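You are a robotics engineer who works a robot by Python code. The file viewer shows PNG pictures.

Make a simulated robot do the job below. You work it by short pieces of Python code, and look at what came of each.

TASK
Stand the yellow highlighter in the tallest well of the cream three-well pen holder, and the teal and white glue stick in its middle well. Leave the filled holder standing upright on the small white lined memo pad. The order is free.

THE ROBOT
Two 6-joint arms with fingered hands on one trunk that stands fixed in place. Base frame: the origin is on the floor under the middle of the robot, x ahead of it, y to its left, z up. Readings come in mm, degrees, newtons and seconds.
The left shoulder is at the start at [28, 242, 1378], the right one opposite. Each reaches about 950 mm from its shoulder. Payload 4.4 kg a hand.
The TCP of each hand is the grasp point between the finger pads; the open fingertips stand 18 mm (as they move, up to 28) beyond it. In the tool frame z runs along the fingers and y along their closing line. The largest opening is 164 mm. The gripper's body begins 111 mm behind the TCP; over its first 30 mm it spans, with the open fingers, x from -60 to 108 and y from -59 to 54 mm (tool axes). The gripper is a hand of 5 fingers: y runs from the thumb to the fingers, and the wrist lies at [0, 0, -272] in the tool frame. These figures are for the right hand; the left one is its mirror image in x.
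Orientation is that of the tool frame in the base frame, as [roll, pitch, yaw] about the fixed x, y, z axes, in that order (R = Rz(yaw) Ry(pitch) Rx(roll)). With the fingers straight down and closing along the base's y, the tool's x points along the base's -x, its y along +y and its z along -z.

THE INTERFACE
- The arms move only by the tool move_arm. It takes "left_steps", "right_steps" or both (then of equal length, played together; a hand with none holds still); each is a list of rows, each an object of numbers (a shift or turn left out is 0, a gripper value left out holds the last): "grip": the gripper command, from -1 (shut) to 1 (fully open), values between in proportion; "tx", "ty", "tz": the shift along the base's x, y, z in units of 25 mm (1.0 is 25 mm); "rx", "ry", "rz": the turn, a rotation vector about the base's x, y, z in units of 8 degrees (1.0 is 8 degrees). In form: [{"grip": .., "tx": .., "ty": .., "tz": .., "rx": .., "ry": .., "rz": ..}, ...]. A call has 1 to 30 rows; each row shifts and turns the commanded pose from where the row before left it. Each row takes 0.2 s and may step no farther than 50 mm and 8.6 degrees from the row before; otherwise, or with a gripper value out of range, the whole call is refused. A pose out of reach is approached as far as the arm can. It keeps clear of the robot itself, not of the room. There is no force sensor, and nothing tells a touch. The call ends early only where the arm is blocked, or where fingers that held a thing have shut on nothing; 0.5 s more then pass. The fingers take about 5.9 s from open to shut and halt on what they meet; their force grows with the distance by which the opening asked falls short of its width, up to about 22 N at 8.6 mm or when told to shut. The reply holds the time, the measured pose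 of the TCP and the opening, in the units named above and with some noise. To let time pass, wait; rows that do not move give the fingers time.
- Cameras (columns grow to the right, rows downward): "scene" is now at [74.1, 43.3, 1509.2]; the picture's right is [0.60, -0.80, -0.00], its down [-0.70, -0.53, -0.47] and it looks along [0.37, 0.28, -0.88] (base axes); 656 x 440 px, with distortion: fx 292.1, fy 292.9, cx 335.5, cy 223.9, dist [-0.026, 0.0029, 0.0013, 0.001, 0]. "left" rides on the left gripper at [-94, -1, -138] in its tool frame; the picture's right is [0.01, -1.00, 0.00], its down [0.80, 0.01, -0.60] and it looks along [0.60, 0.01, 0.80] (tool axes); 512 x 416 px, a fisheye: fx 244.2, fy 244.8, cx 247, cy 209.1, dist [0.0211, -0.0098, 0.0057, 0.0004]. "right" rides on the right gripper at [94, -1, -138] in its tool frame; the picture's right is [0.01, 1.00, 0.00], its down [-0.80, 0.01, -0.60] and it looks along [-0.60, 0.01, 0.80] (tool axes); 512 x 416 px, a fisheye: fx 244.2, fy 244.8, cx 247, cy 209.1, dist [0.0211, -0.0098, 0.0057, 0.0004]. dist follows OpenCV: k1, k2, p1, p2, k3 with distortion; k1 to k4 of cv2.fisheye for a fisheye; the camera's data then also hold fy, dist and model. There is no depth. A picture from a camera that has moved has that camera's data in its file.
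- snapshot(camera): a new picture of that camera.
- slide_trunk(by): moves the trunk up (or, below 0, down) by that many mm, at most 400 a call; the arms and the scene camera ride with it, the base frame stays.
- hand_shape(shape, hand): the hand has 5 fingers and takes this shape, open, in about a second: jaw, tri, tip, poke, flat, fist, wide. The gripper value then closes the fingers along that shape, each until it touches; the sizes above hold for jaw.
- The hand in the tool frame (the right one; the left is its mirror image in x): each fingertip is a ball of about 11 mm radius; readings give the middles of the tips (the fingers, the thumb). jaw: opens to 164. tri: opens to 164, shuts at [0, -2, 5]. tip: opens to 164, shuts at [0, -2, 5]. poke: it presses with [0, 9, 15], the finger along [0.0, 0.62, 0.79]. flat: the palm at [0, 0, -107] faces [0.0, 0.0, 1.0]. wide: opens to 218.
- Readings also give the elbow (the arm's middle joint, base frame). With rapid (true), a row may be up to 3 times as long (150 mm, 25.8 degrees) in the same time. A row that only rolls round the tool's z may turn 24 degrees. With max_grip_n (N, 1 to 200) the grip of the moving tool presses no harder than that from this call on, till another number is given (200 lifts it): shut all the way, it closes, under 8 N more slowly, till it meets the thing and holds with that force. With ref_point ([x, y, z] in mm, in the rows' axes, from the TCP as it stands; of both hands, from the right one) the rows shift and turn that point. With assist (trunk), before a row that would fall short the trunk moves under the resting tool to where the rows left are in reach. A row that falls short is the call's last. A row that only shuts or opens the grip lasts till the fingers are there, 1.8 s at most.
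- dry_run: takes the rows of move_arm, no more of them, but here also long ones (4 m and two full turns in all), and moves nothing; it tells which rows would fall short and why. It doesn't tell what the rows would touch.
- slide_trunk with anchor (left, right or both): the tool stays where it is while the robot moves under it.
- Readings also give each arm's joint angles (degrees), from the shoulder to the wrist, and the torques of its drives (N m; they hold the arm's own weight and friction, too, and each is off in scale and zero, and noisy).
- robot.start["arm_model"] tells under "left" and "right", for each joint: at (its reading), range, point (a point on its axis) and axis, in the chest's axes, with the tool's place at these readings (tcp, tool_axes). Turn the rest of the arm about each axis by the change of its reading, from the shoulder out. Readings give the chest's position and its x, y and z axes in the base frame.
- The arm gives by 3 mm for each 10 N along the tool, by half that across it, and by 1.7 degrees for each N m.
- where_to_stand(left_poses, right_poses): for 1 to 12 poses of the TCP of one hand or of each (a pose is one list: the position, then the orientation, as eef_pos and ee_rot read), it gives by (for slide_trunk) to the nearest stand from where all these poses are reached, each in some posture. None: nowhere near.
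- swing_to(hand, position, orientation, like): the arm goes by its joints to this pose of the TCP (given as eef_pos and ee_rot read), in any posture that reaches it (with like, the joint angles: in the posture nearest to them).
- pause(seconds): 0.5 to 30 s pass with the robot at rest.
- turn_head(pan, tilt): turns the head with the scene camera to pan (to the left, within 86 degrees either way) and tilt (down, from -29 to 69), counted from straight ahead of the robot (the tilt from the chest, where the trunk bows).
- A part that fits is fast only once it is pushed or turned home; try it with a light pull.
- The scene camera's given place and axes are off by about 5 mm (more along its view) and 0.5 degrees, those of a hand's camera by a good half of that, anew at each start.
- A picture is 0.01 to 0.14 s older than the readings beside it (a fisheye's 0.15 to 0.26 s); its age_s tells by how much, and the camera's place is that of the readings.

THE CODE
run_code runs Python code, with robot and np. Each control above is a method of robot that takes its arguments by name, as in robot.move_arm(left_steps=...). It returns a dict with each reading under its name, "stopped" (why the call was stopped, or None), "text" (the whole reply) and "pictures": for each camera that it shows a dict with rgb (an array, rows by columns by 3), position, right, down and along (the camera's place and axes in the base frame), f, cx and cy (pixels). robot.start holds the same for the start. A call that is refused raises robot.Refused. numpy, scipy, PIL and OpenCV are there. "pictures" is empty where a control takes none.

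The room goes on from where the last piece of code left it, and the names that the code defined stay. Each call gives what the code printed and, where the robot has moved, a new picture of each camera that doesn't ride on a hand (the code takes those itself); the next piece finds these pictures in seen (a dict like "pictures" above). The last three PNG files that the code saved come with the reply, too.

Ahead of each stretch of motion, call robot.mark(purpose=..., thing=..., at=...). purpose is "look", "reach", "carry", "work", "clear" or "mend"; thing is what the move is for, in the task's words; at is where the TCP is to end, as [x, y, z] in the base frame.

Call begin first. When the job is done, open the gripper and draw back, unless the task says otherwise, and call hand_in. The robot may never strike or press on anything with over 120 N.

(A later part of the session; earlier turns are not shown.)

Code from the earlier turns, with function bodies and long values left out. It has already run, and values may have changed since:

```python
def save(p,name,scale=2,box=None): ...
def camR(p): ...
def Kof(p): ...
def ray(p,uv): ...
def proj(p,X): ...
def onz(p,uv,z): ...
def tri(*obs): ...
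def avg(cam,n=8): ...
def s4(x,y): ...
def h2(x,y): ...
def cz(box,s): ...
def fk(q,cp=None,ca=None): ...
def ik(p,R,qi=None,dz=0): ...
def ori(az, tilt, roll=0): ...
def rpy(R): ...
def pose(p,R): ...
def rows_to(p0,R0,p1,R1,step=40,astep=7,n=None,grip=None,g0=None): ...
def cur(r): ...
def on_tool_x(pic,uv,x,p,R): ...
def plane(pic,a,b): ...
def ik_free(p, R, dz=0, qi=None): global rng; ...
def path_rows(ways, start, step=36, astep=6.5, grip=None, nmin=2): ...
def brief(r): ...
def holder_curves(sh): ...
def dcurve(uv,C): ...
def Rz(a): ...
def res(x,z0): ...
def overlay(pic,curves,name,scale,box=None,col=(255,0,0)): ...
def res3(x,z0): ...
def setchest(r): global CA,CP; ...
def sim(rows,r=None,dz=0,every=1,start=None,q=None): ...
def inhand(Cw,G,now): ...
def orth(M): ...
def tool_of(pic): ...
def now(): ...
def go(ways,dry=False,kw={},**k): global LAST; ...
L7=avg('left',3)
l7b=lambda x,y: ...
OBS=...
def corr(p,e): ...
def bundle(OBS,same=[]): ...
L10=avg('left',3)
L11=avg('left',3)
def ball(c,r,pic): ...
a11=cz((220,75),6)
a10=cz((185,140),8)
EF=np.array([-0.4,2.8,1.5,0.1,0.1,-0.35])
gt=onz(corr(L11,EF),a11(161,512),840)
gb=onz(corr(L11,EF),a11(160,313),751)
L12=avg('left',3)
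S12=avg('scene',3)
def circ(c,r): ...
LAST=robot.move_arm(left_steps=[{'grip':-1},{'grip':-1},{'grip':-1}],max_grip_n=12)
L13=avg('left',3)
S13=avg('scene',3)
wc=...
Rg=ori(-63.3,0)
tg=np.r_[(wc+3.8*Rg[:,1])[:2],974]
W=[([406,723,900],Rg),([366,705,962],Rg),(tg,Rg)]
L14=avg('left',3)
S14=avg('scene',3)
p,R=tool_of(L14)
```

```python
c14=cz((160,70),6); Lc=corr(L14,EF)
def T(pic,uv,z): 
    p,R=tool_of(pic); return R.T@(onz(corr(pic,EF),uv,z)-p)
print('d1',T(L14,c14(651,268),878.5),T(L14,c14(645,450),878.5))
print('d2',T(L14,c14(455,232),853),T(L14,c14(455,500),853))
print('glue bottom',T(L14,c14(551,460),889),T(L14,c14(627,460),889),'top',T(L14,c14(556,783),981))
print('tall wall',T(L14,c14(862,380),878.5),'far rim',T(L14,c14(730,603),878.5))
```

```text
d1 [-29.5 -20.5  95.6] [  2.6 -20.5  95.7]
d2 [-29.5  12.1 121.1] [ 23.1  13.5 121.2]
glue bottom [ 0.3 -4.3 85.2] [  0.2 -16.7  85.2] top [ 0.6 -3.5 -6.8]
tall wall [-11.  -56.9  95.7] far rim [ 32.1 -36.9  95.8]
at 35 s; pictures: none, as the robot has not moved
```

```python
p,R=tool_of(L14)
tg=p+0.3*R[:,1]; tg[2]=895
robot.mark(purpose='carry',thing='teal and white glue stick',at=tg.tolist())
go([(tg,R)],step=9)
L15=avg('left',3);S15=avg('scene',3)
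p,R=tool_of(L15);print(p,rpy(R))
save(L15,'l.png',4,(120,70,380,290)); save(S15,'s.png',8,(130,70,260,200))
```

```text
stopped None
clock 38.2
left_eef_pos [306.0, 674.8, 896.3]
left_ee_rot [-179.8, -0.1, 117.0]
left_grip_width 14.5
left_fingertips [[-42.5, 13.2, 6.8], [-14.3, 13.3, 7.2], [14.1, 12.9, 6.9], [42.9, 12.7, 7.8], [-0.4, -27.4, 2.9]]
left_joint angles [-15.1, 76.5, 0.0, 84.4, 78.4, -74.0, 16.7]
left_joint torques [8.18, 13.54, 0.21, 0.64, -0.17, 0.05, -0.13]
left_elbow [-0.6, 587.7, 1268.7]
chest position [9.6, 4.0, 1349.0]
right_eef_pos [660.7, -241.2, 936.2]
EXTRA left joints allow a turn about the tool's z of [180.0, -150.0]
[304.3 674.7 895. ] [180.   -0.1 116.8]
at 38 s; pictures: scene, l.png, s.png
```

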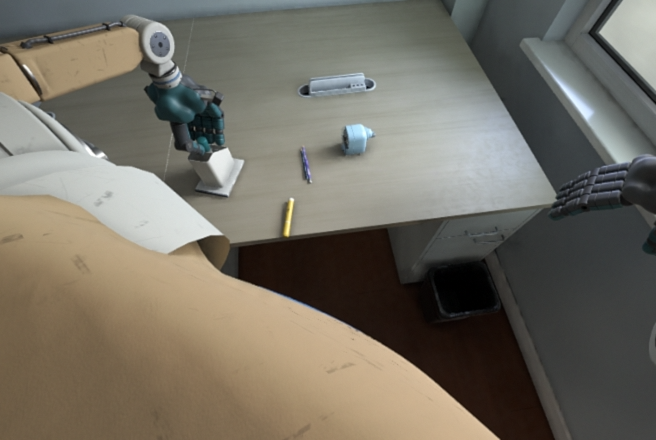

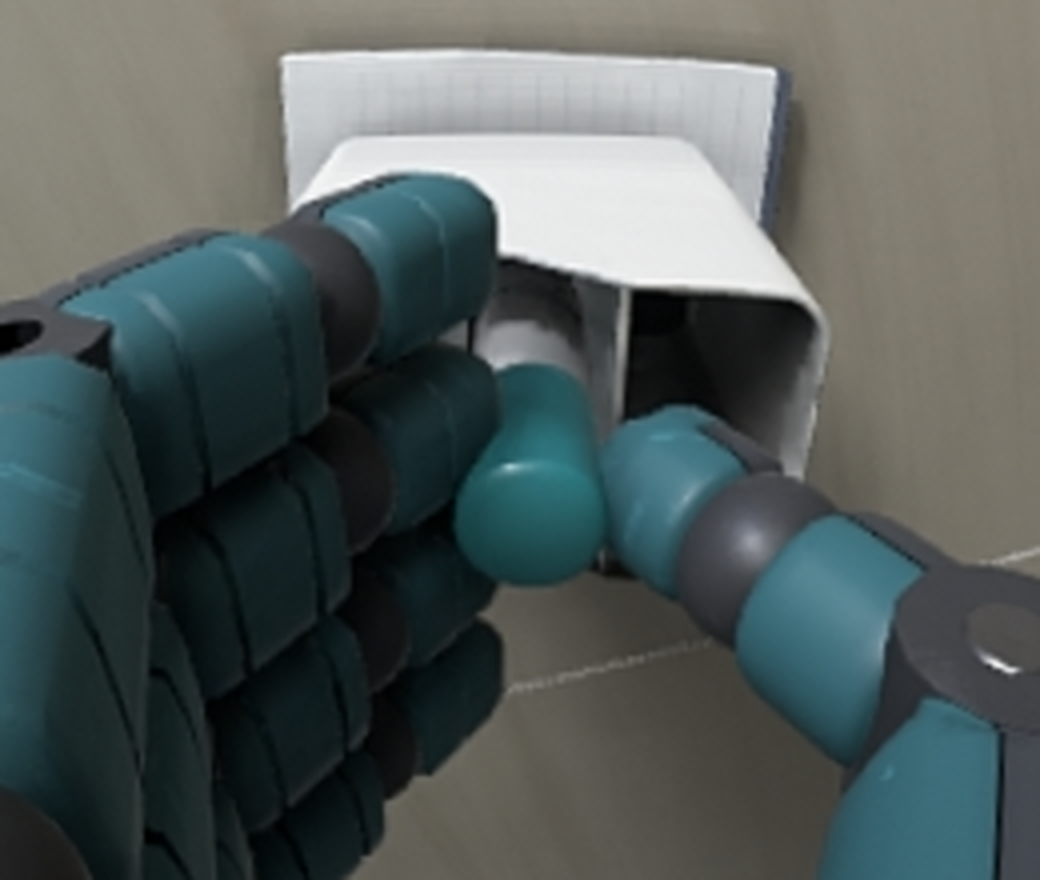

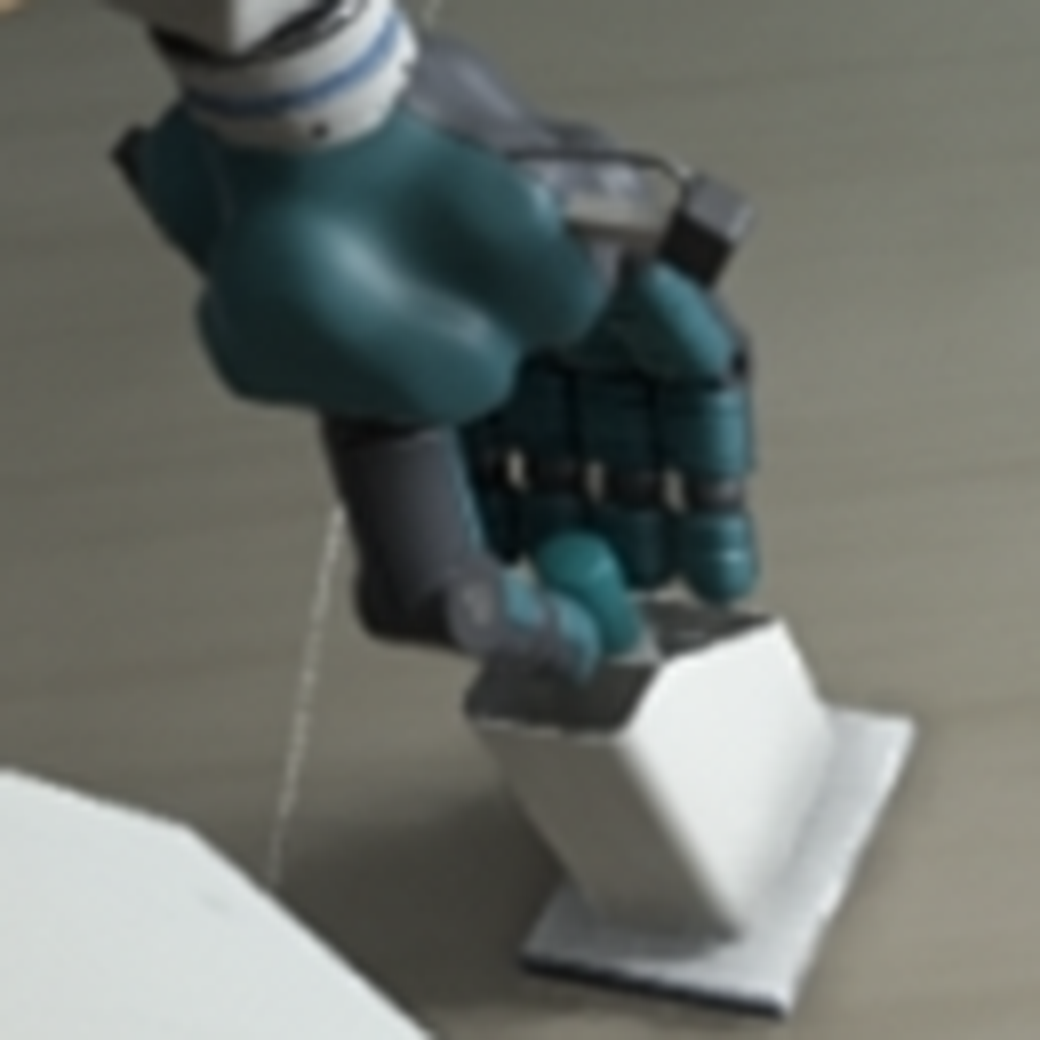

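```python
robot.mark(purpose='clear',thing='teal and white glue stick',at=[305,675,895])
LAST=robot.move_arm(left_steps=[{'grip':-0.45}]); brief(LAST)
L16=avg('left',3);S16=avg('scene',3)
save(L16,'l.png',4,(120,70,380,290)); save(S16,'s.png',6,(150,90,330,250))
```

```text
stopped None
clock 39.6
left_eef_pos [306.1, 674.9, 896.6]
left_ee_rot [-179.8, -0.1, 117.0]
left_grip_width 45.5
left_fingertips [[-42.6, 33.5, 6.5], [-14.8, 32.9, 7.1], [13.7, 32.9, 6.3], [42.2, 32.9, 7.5], [1.1, -37.2, 3.0]]
left_joint angles [-15.1, 76.5, 0.0, 84.4, 78.4, -74.0, 16.7]
left_joint torques [7.49, 13.5, -0.03, 1.48, -0.05, 0.18, -0.1]
left_elbow [-0.6, 587.7, 1268.7]
chest position [9.5, 3.9, 1349.0]
right_eef_pos [660.7, -241.2, 936.2]
EXTRA left joints allow a turn about the tool's z of [180.0, -150.0]
at 40 s; pictures: scene, l.png, s.png
```

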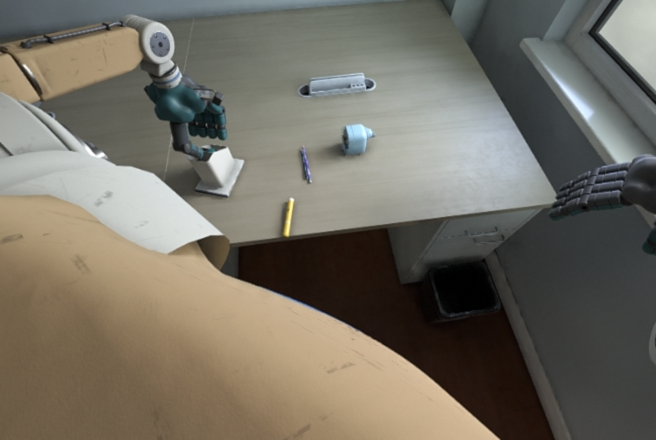

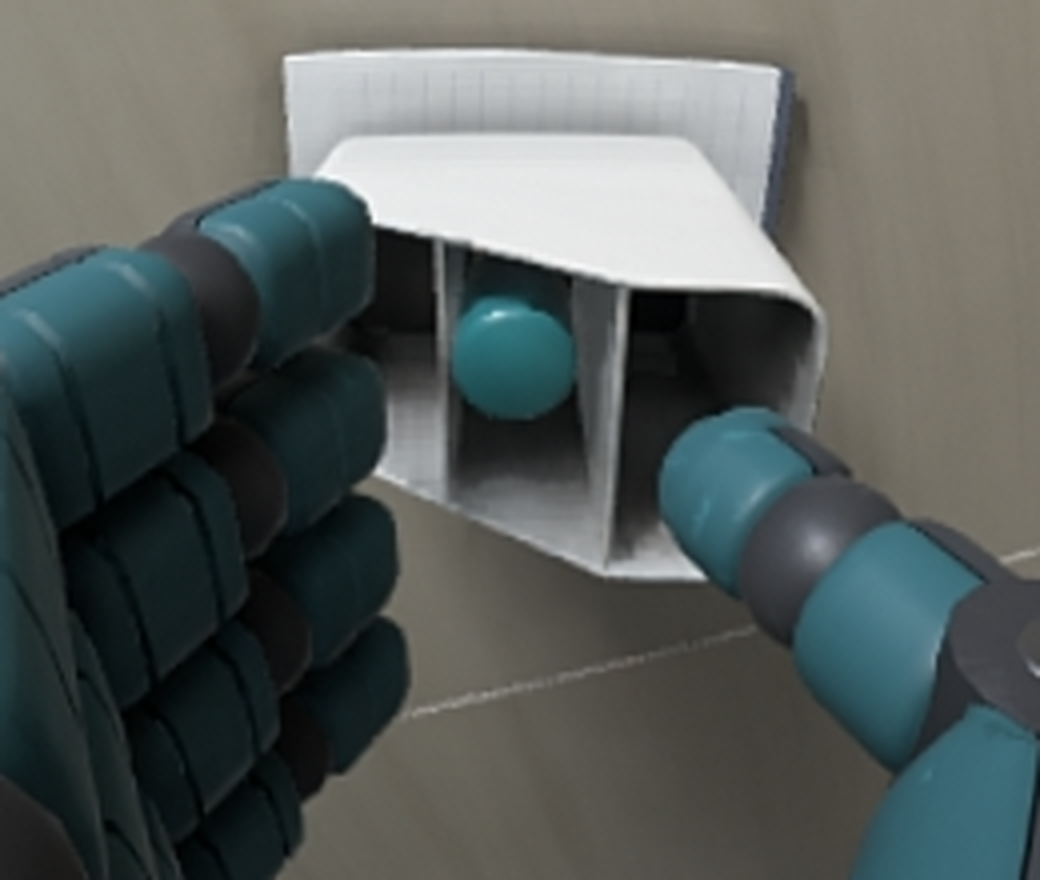

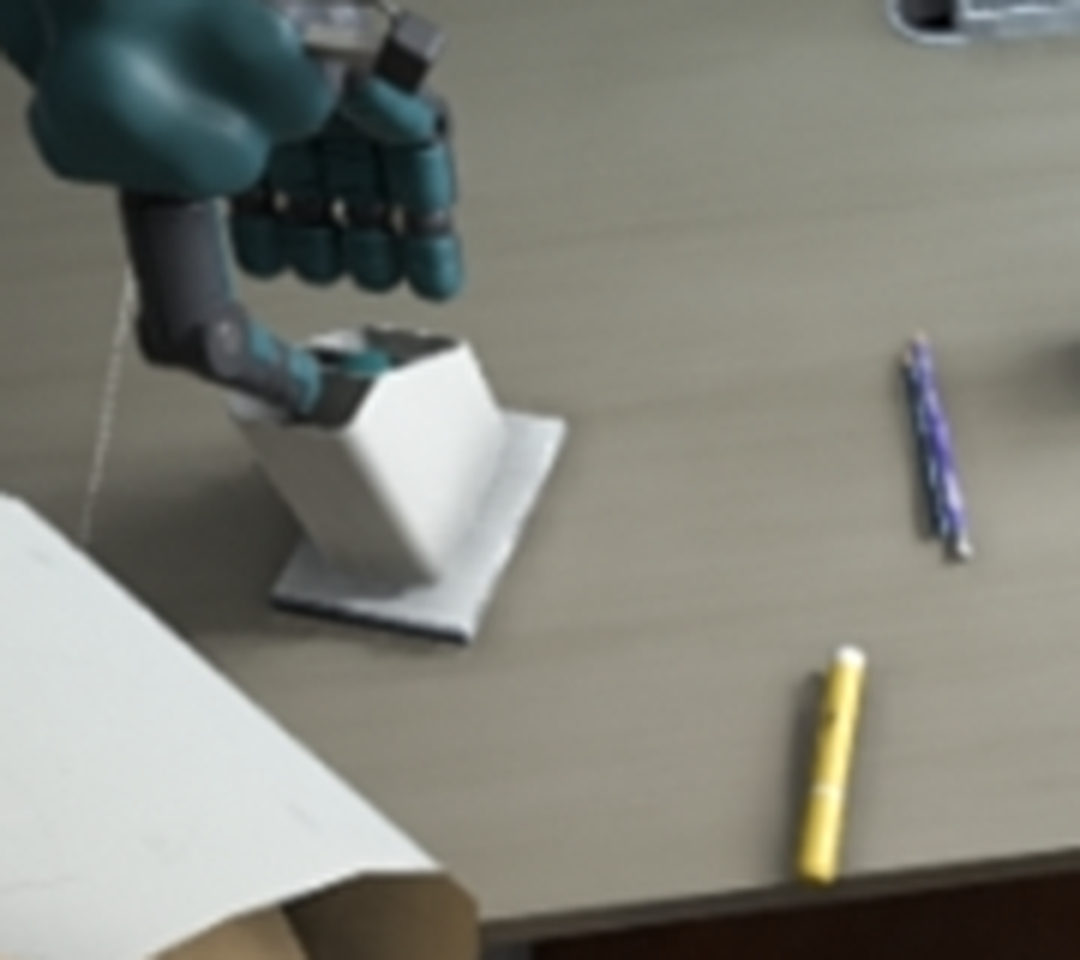

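```python
setchest(LAST)
Rh=ori(34.4,0)
qg,e=ik(np.array([346,422,830.]),Rh,[-5,35,0,100,35,-95,130]);print(qg,e)
for az in (-10,0,10,20,27):
    q1,e=ik(np.array([270,657,1000.]),ori(az,90),[-45,55,0,90,40,48,110]); q2,e2=ik(np.array([270,657,936.]),ori(az,90),q1)
    print(az,q1,round(e,1),q2,round(e2,1),fk(q1)[2][3])
W=[([306,668,925],ori(-61,0)),([325,560,915],ori(-18,0)),([346,423,820],Rh)]
sim(path_rows(W,now(),step=30),every=4); go(W,dry=True,step=30)
```

```text
[  -4.6   37.7    0.   108.5   38.3 -100.1  134.4] 3.6800863041573214e-13
-10 [-44.7  62.    0.   72.9  26.4  63.5 125.9] 0.0 [-33.9  52.7   0.   58.9  13.1  68.  130.7] 0.0 [-149.9  538.4 1238.5]
0 [-49.9  61.2   0.   83.6  40.8  54.8 112.5] 0.0 [-39.9  51.2   0.   71.   25.5  56.6 119.7] 0.0 [-171.1  531.  1251. ]
10 [-52.7  59.3   0.   92.8  56.5  48.9  96.4] 0.0 [-43.4  48.7   0.   80.8  39.8  48.2 105.3] 0.0 [-187.   521.5 1252.8]
20 [-53.2  56.    0.  100.6  73.   46.2  78.1] 0.0 [-44.7  45.3   0.   88.8  56.   43.2  87.5] 0.0 [-199.1  508.6 1242.6]
27 [-52.3  52.9   0.  105.1  84.1  46.1  64.8] 0.0 [-44.5  42.4   0.   93.4  67.8  42.   73.8] 0.0 [-205.1  497.2 1228. ]
0 [306.8 672.1 915.1] [-14.   78.    0.   84.6  79.8 -75.7  18.4] 0.0 elbow [   2.9  589.6 1274.4]
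4 [316.7 619.2 923.4] [-14.6  78.3   0.   94.4  78.  -76.9  51.2] 0.0 elbow [   1.2  590.  1276.5]
8 [328.5 548.4 913.7] [-11.1  70.6   0.  104.   69.2 -84.1  86.7] 0.0 elbow [   5.3  577.2 1230.6]
12 [339.  482.2 875.9] [ -6.8  54.5   0.  108.3  54.5 -94.  115.1] 0.0 elbow [  14.4  531.4 1142.8]
16 [347.6 423.2 821.3] [ -4.6  37.    0.  107.1  37.6 -98.9 133.6] 0.0 elbow [  21.8  456.3 1066. ]
17 every row is in reach
left fingertips at the last pose, as now bent (base frame): [[364.0, 475.0, 813.0], [340.0, 459.0, 813.0], [317.0, 443.0, 813.0], [293.0, 427.0, 814.0], [369.0, 393.0, 818.0]]
at 40 s; pictures: scene
```

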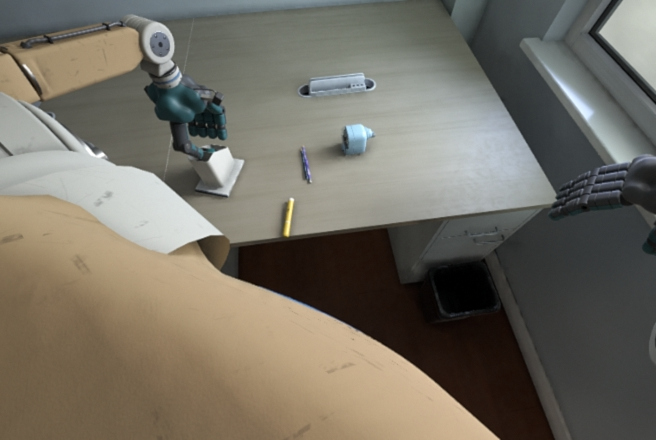

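```python
robot.mark(purpose='reach',thing='yellow highlighter',at=[346,423,769])
go(W,step=30,grip=-0.4)
L17=avg('left',3);S17=avg('scene',3)
p,R=tool_of(L17);print(p,rpy(R))
save(L17,'l.png',6,(160,110,340,300)); save(S17,'s.png',6,(170,100,350,260))
```

```text
stopped None
clock 43.5
left_eef_pos [345.1, 422.6, 820.6]
left_ee_rot [-180.0, -0.1, -145.6]
left_grip_width 48.5
left_fingertips [[-42.8, 36.1, 6.7], [-13.6, 35.8, 8.0], [14.3, 35.8, 7.1], [42.9, 35.7, 7.2], [0.2, -38.6, 2.7]]
left_joint angles [-5.9, 37.5, 0.0, 108.7, 37.7, -98.6, 134.1]
left_joint torques [9.73, 6.97, -0.17, 7.41, -0.06, -0.11, -0.05]
left_elbow [13.1, 458.7, 1072.6]
chest position [9.2, 2.4, 1350.9]
right_eef_pos [660.6, -241.4, 936.2]
EXTRA left joints allow a turn about the tool's z of [300.0, -30.0]
[343.7 423.5 821.4] [ 179.9   -0.  -145.7]
at 43 s; pictures: scene, l.png, s.png
```

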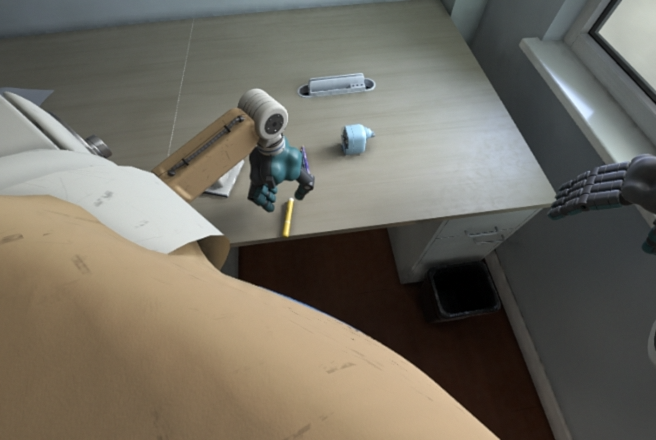

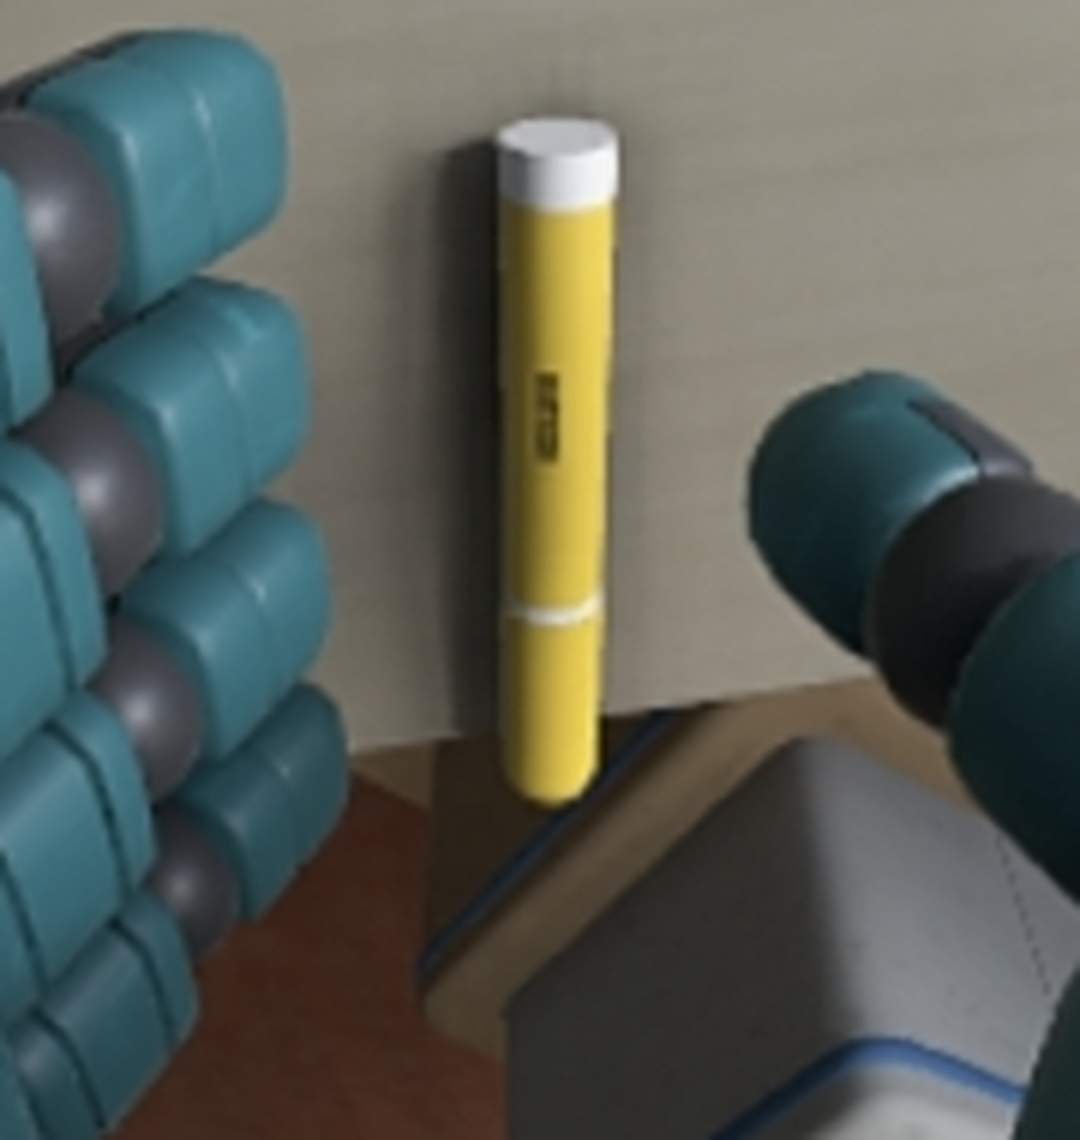

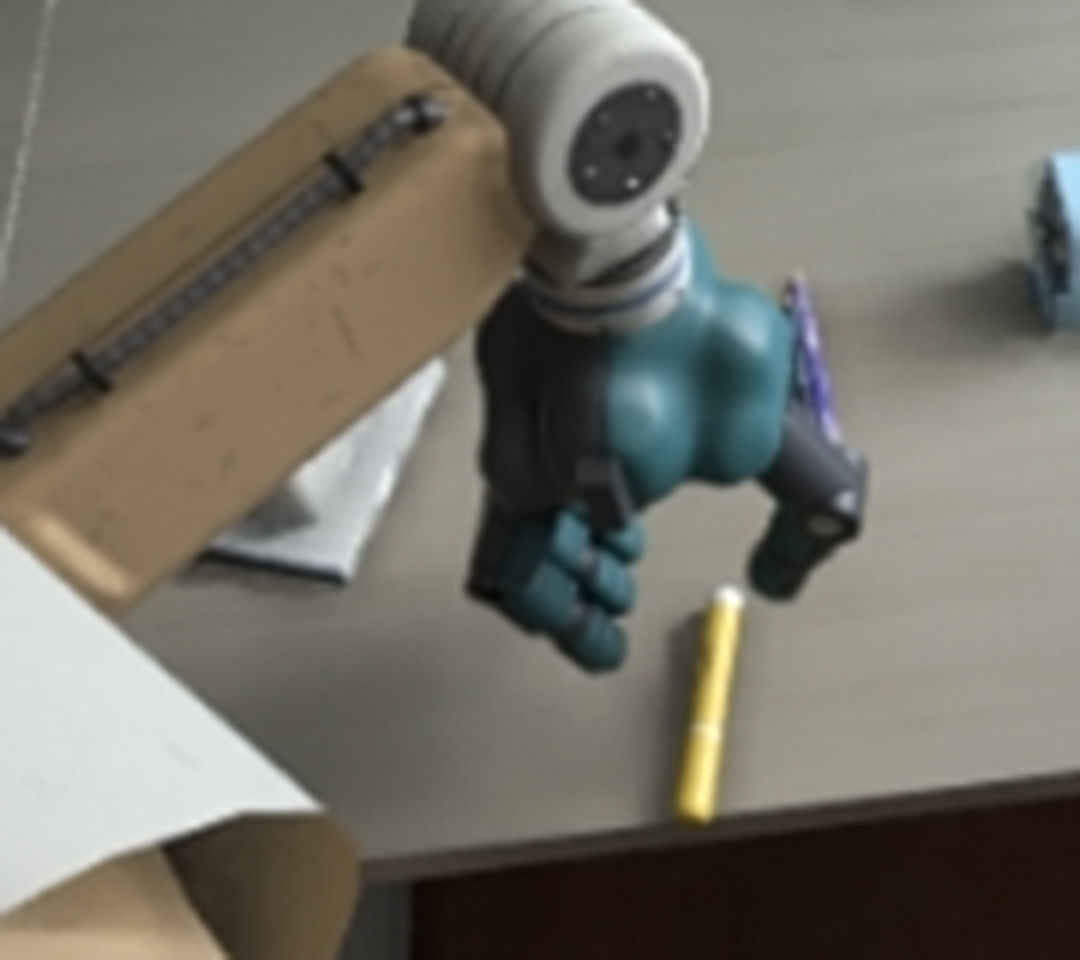

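```python
c17=cz((160,110),6)
OBS['hlw']+=[(L17,'L',c17(558,135))];OBS['hly']+=[(L17,'L',c17(551,790))]
OBS['d1a']+=[(L14,'L',c14(651,263))];OBS['padFR']+=[(L14,'L',c14(258,43))];OBS['padNR']+=[(L14,'L',c14(846,61))]
E,X=bundle(OBS,[['seam','corner','gbase'],['padNL','padFL','padFR','padNR'],['hlw','hlring','hly'],['d1a','d1b'],['d2a','d2b']])
for z in (759,):
    print(T(L17,c17(558,135),z),T(L17,c17(553,603),z),T(L17,c17(551,790),z),'dia',T(L17,c17(498,137),z)-T(L17,c17(618,137),z),T(L17,c17(502,400),z)-T(L17,c17(608,400),z))
```

```text
seam [  5.  628.8 751.9] sd [2.  1.2 1.4] raw [  8.4 629.7 753.4]
tip1 [549.4 547.1 752.7] sd [0.8 0.8 1.4] raw [551.5 543.  753.5]
pend [446.3 426.9 752.4] sd [0.8 1.  1.3] raw [447.1 425.7 754.9]
hlw [363.8 432.8 759.1] sd [0.5 0.8 0.9] raw [364.6 431.2 758.7]
hlring [296.7 386.2 759.3] sd [0.9 1.2 0.9] raw [297.  385.6 760.8]
hly [260.4 362.  759.5] sd [0.8 1.1 0.9] raw [261.8 362.7 761.6]
padNL [215.1 690.1 756.5] sd [0.9 0.8 0.9] raw [216.5 689.6 757.7]
padFL [338.4 749.1 756.5] sd [0.8 0.6 0.9] raw [339.2 746.4 759.7]
padFR [386.  653.2 756.4] sd [0.7 0.5 0.9] raw [386.7 651.1 756. ]
padNR [261.  594.7 756.4] sd [0.9 0.7 0.9] raw [261.7 593.6 755.3]
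corner [ 848.4 -211.6  751.9] sd [1.8 2.2 1.4] raw [ 845.9 -207.6  754.1]
d1a [301.6 638.4 877.8] sd [0.7 0.6 0.7] raw [301.5 635.4 877.8]
d1b [274.  693.6 877.9] sd [0.8 0.7 0.7] raw [274.2 691.1 878.4]
d2a [330.7 653.1 852.6] sd [0.8 0.6 0.8] raw [331.  650.2 853.5]
d2b [303.2 707.9 852.6] sd [0.8 0.6 0.8] raw [303.7 705.3 853.2]
gtop [411.9 728.6 840. ] sd [0.9 1.1 1.8] raw [411.4 726.  841.2]
gbase [413.2 726.8 751.9] sd [0.9 0.9 1.4] raw [413.2 723.1 754.5]
[-1.89, 2.74, 1.89, 0.06, 0.25, -0.4, -1.9, 2.34, -5.51, -0.0, 0.15, 0.13, -0.99, 0.81, 0.09, -0.1, -0.12, 0.01] 0.8029585887762444
[-22.2  -4.9  62.4] [60.9 -4.6 62.4] [105.6  -4.5  62.5] dia [ 0.  17.1  0. ] [-0.  16.6  0. ]
at 43 s; pictures: none, as the robot has not moved
```

```python
p,R=tool_of(L17)
tg=p-3.0*R[:,1]; tg[2]=769.5
robot.mark(purpose='reach',thing='yellow highlighter',at=tg.tolist())
go([(tg,ori(34.3,0))],step=13,grip=-0.55)
L18=avg('left',3)
p,R=tool_of(L18);print(p,rpy(R))
def cyl(p,R,x0,x1,y,z,r):
    t=np.linspace(0,2*np.pi,30)
    return [p+np.c_[0*t+x,y+r*np.cos(t),z+r*np.sin(t)]@R.T for x in (x0,x1)]
overlay(corr(L18,EF),cyl(p,R,-22,105,-1.5,p[2]-759.2,8.5),'l.png',6,(160,110,340,300))
```

```text
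stopped None
clock 44.8
left_eef_pos [346.2, 421.7, 770.5]
left_ee_rot [-179.9, -0.2, -145.6]
left_grip_width 36.5
left_fingertips [[-42.2, 30.7, 6.6], [-13.8, 30.7, 6.9], [14.2, 29.5, 7.9], [42.4, 30.0, 7.1], [0.7, -32.3, 2.7]]
left_joint angles [-5.8, 31.7, 0.0, 101.5, 31.7, -93.8, 128.7]
left_joint torques [8.03, 6.22, 0.19, 7.23, -0.12, 0.11, -0.06]
left_elbow [12.8, 428.7, 1048.5]
chest position [9.3, 2.2, 1350.9]
right_eef_pos [660.7, -241.5, 936.2]
EXTRA left joints allow a turn about the tool's z of [300.0, -40.0]
[346.1 421.4 769. ] [ 180.    -0.1 -145.6]
at 45 s; pictures: scene, l.png
```

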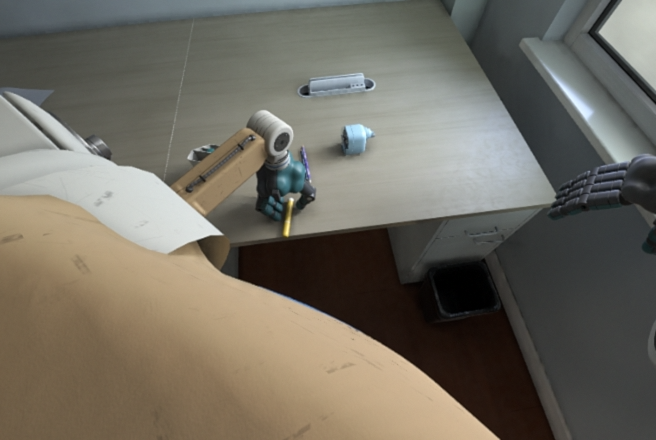

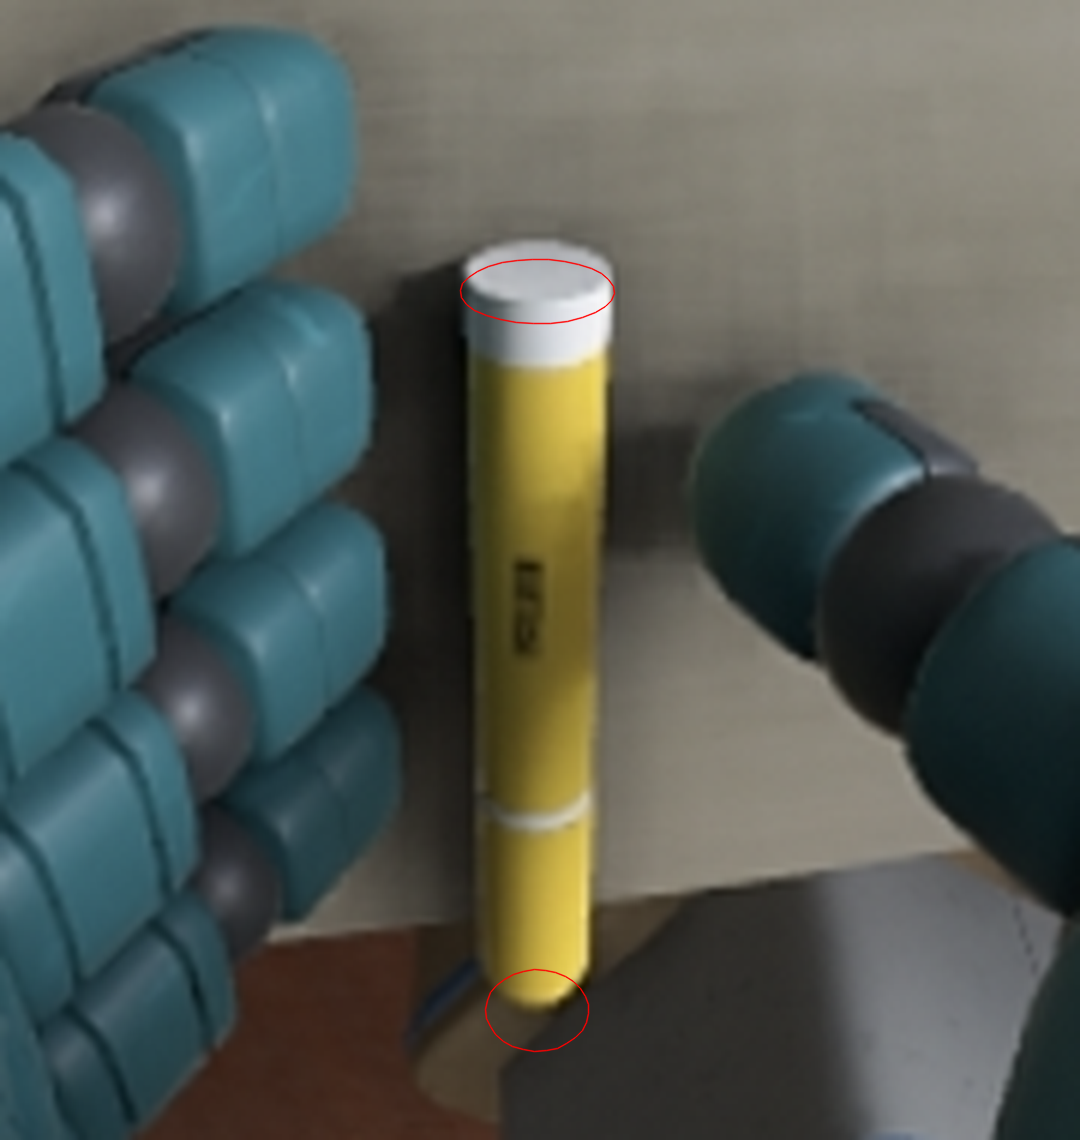

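```python
for n,u,v in [('end',(558,135),(538,272)),('ring top',(553,616),(535,822)),('text0',(548,374),(529,562)),('text1',(547,462),(527,656))]:
    Xx,e=tri((corr(L17,EF),c17(*u)),(corr(L18,EF),c17(*v)));print(n,Xx,e,R.T@(Xx-p))
Xx,e=tri((corr(L17,EF),c17(558,135)),(corr(L18,EF),c17(538,272)),(corr(L7,EF),l7b(884,588)),(corr(L10,EF),h2(561,108)));print(Xx,e,R.T@(Xx-p))
Lq=avg('left',12);print(tool_of(Lq)[0])
S18=avg('scene',4);save(S18,'s.png',12,(245,170,330,245))
```

```text
end [357.9 427.1 734.3] [0.2, 0.2] [-13.   -2.   34.7]
ring top [284.5 377.5 744.5] [0.1, 0.1] [75.7 -1.4 24.6]
text0 [326.  407.  745.3] [0.0, 0.0] [24.8 -0.5 23.7]
text1 [310.1 396.4 742.1] [0.1, 0.1] [43.8 -0.3 26.9]
[364.1 431.4 756.6] [0.1, 2.3, 2.0, 1.2] [-20.5  -1.9  12.4]
[346.1 421.4 769. ]
at 45 s; pictures: s.png
```

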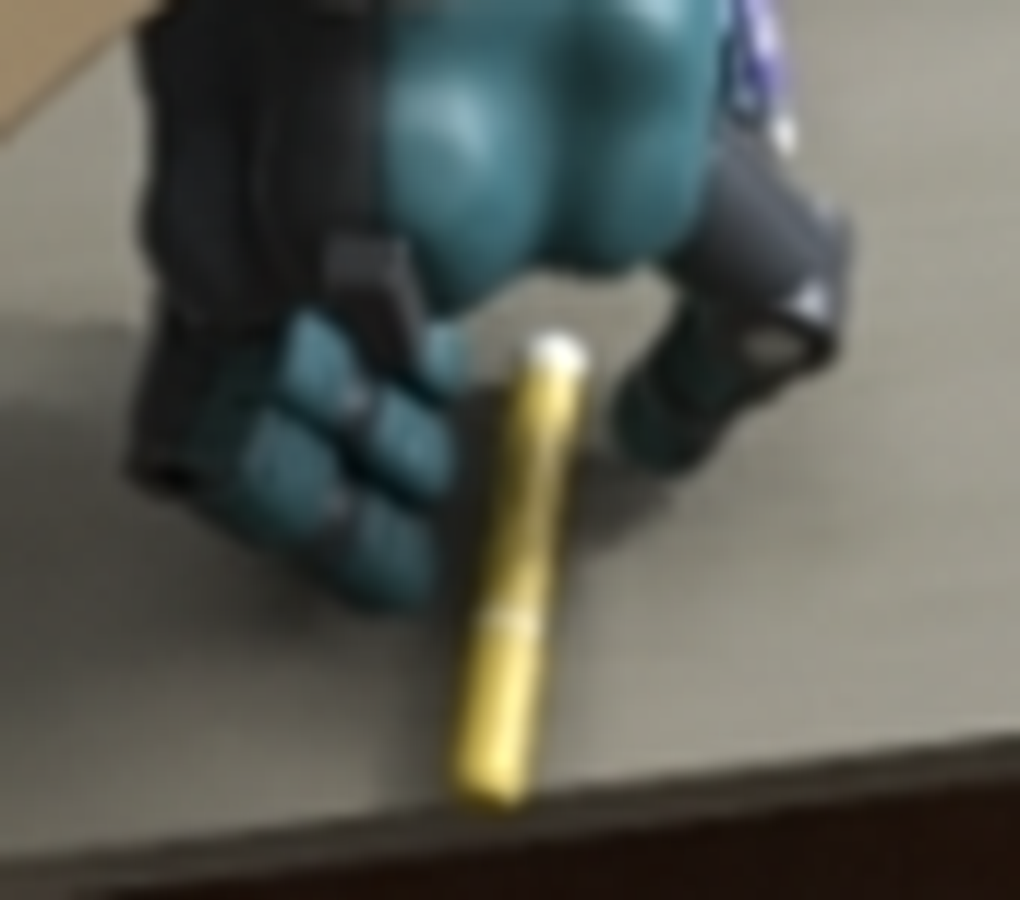

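```python
print(L18['age_s'],Lq['age_s'],np.abs(L18['rgb'].astype(int)-Lq['rgb']).mean())
LAST=robot.pause(seconds=0.5);brief(LAST)
L19=avg('left',4);p,R=tool_of(L19);print(p,rpy(R),np.abs(L19['rgb'].astype(int)-Lq['rgb']).mean())
overlay(corr(L19,EF),cyl(p,R,-22,105,-1.5,p[2]-759.2,8.5),'l.png',6,(160,110,340,300))
```

```text
0.19 0.19 1.0837324093549678
stopped None
clock 45.3
left_eef_pos [346.0, 422.0, 770.6]
left_ee_rot [-179.9, -0.1, -145.6]
left_grip_width 36.5
left_fingertips [[-42.2, 30.7, 6.6], [-13.8, 30.7, 6.9], [14.2, 29.5, 7.9], [42.4, 30.0, 7.1], [0.1, -33.7, 3.2]]
left_joint angles [-5.9, 31.7, 0.0, 101.6, 31.8, -93.6, 128.8]
left_joint torques [8.0, 6.52, -0.22, 7.69, -0.33, 0.01, -0.07]
left_elbow [13.2, 427.6, 1048.9]
chest position [9.1, 2.1, 1350.9]
right_eef_pos [660.7, -241.4, 936.2]
[346.4 420.7 770.5] [-180.     0.1 -145.5] 3.6953031099759617
at 45 s; pictures: scene, l.png
```

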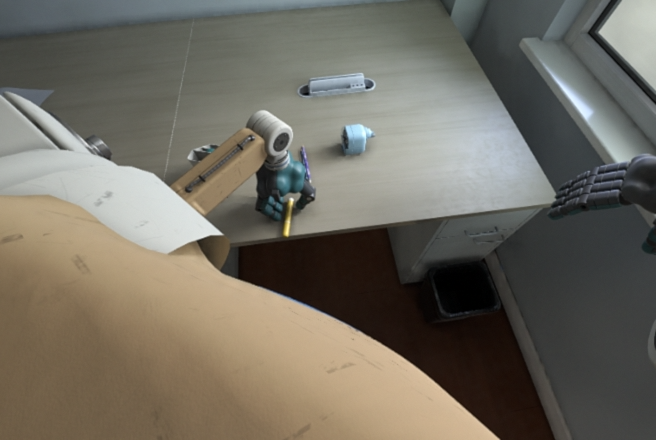

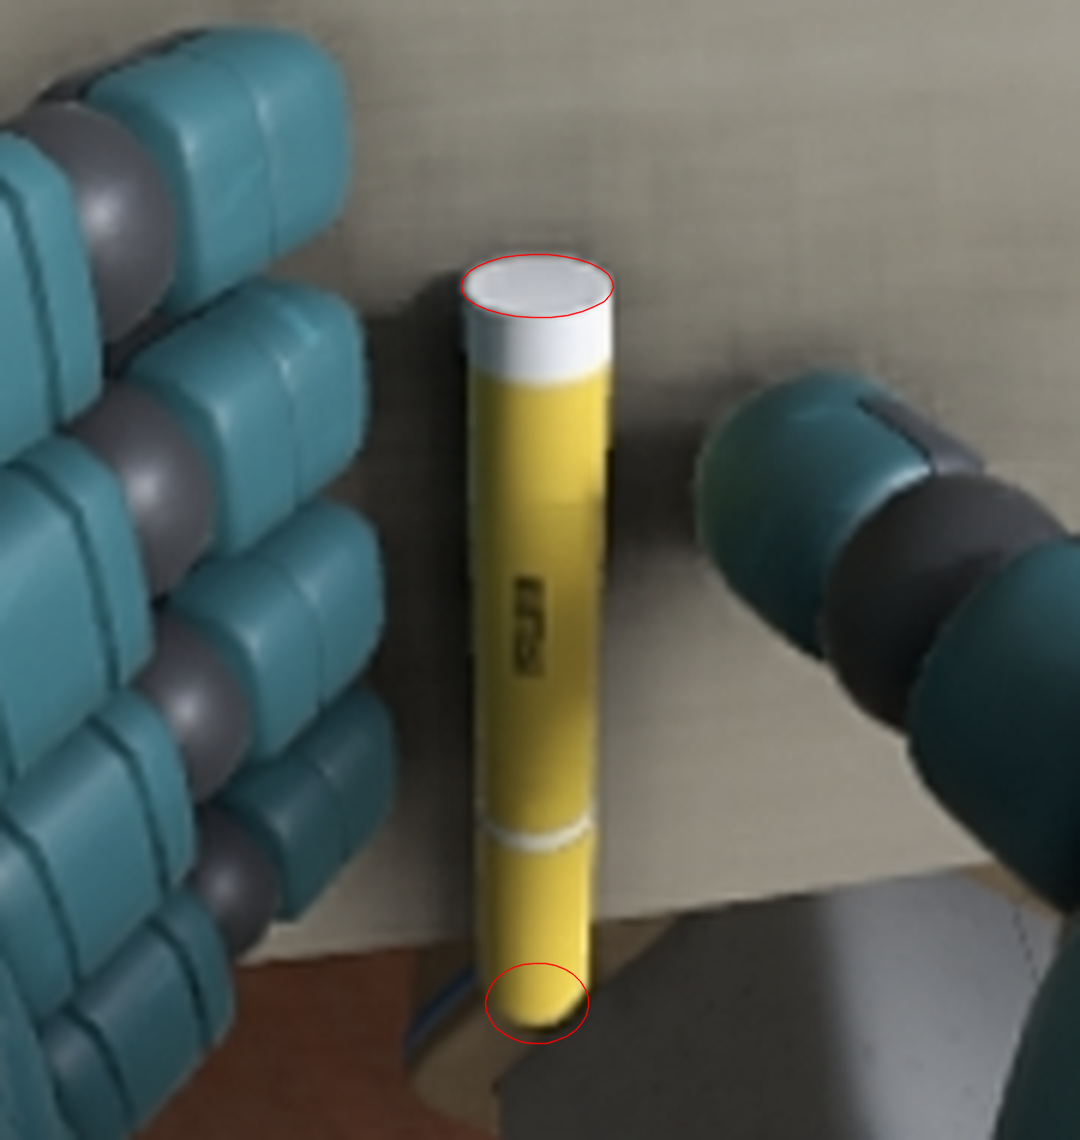

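```python
LAST=robot.move_arm(left_steps=[{'tz':-0.06,'grip':-1},{'grip':-1}],max_grip_n=10); brief(LAST)
L20=avg('left',3);p,R=tool_of(L20);print(p,rpy(R))
overlay(corr(L20,EF),cyl(p,R,-22,105,-1.5,p[2]-759.2,8.5),'l.png',6,(160,110,340,300))
S20=avg('scene',4);save(S20,'s.png',12,(245,170,330,245))
```

```text
stopped None
clock 46.2
left_eef_pos [347.8, 420.7, 769.5]
left_ee_rot [-179.6, 0.0, -145.6]
left_grip_width 21.1
left_fingertips [[-42.6, 20.3, 7.2], [-14.9, 19.9, 7.4], [13.5, 20.0, 7.3], [42.1, 20.2, 7.1], [0.0, -26.1, 3.5]]
left_joint angles [-5.7, 31.8, 0.0, 101.3, 32.0, -93.4, 128.7]
left_joint torques [7.3, 6.76, -0.27, 5.7, -0.58, -0.26, -0.11]
left_elbow [11.8, 429.2, 1048.0]
chest position [9.2, 0.7, 1349.5]
right_eef_pos [660.7, -241.3, 936.1]
EXTRA left joints allow a turn about the tool's z of [300.0, -40.0]
[347.5 420.4 770.3] [-179.8   -0.  -145.6]
at 46 s; pictures: scene, l.png, s.png
```

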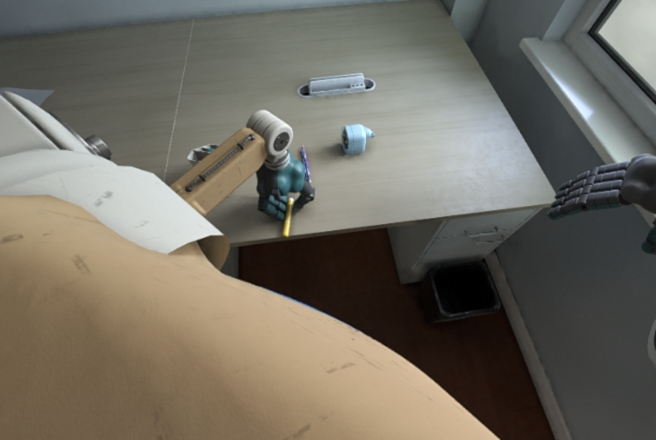

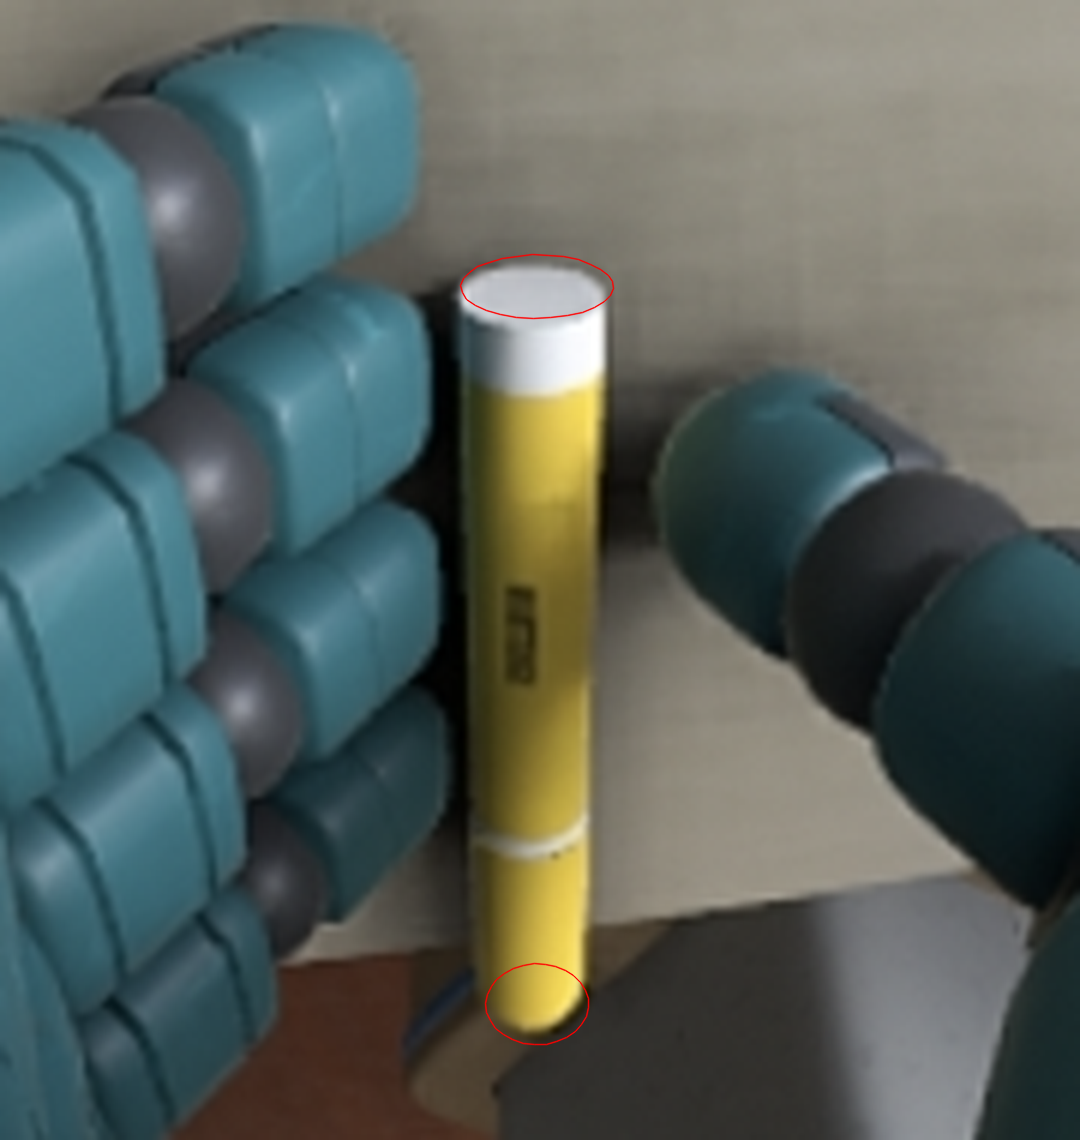

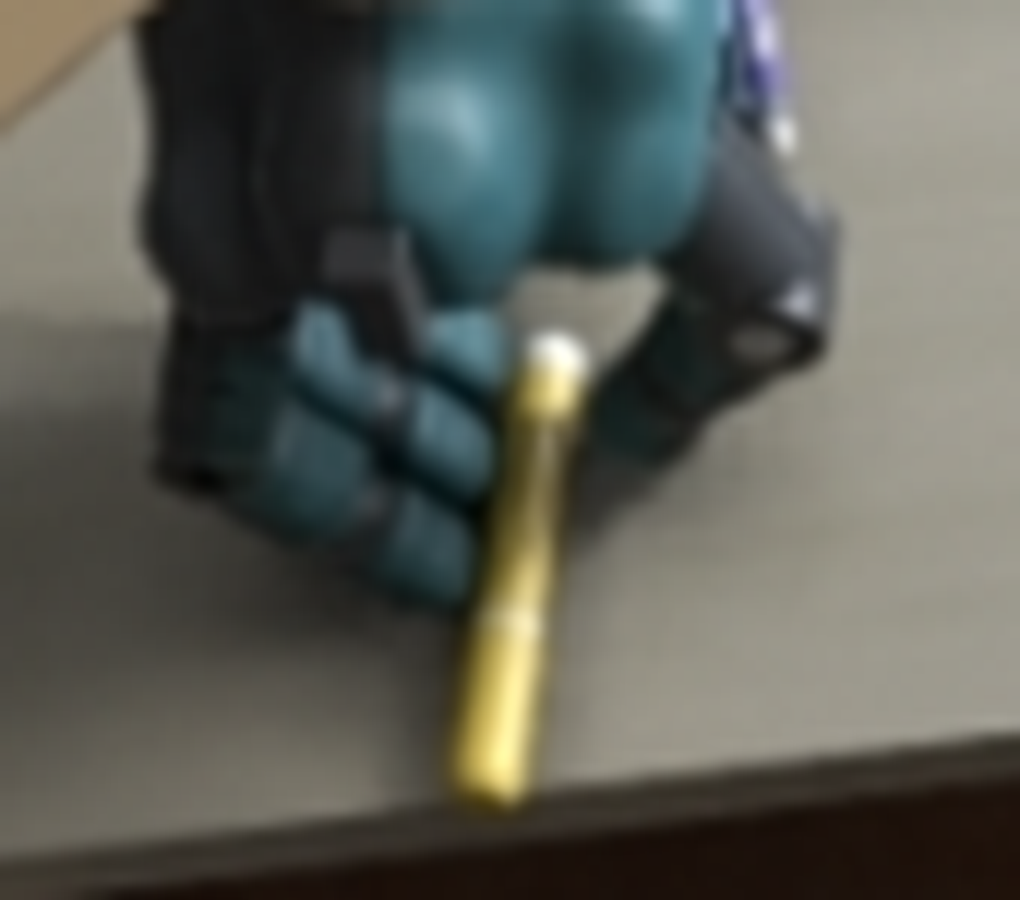

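```python
LAST=robot.move_arm(left_steps=[{'tz':0.02,'grip':-1},{'grip':-1},{'grip':-1}]); brief(LAST)
L20=avg('left',3);p,R=tool_of(L20);print(p,rpy(R))
overlay(corr(L20,EF),cyl(p,R,-22,105,-1.5,p[2]-759.2,8.5),'l.png',6,(160,110,340,300))
S20=avg('scene',4);save(S20,'s.png',12,(245,170,330,245))
```

```text
stopped None
clock 47.1
left_eef_pos [347.5, 420.5, 769.6]
left_ee_rot [-179.7, 0.1, -145.5]
left_grip_width 9.4
left_fingertips [[-43.6, 11.8, 6.7], [-13.6, 11.9, 7.2], [13.6, 11.5, 6.9], [42.5, 11.8, 7.7], [0.6, -23.3, 2.9]]
left_joint angles [-5.8, 31.7, 0.0, 101.5, 31.8, -93.5, 128.8]
left_joint torques [7.4, 6.23, -0.27, 6.61, -0.41, -0.52, -0.04]
left_elbow [11.8, 429.2, 1048.0]
chest position [9.4, 1.0, 1349.5]
right_eef_pos [660.8, -241.0, 936.1]
EXTRA left joints allow a turn about the tool's z of [300.0, -40.0]
[347.2 420.2 770.5] [-179.9    0.  -145.6]
at 47 s; pictures: scene, l.png, s.png
```

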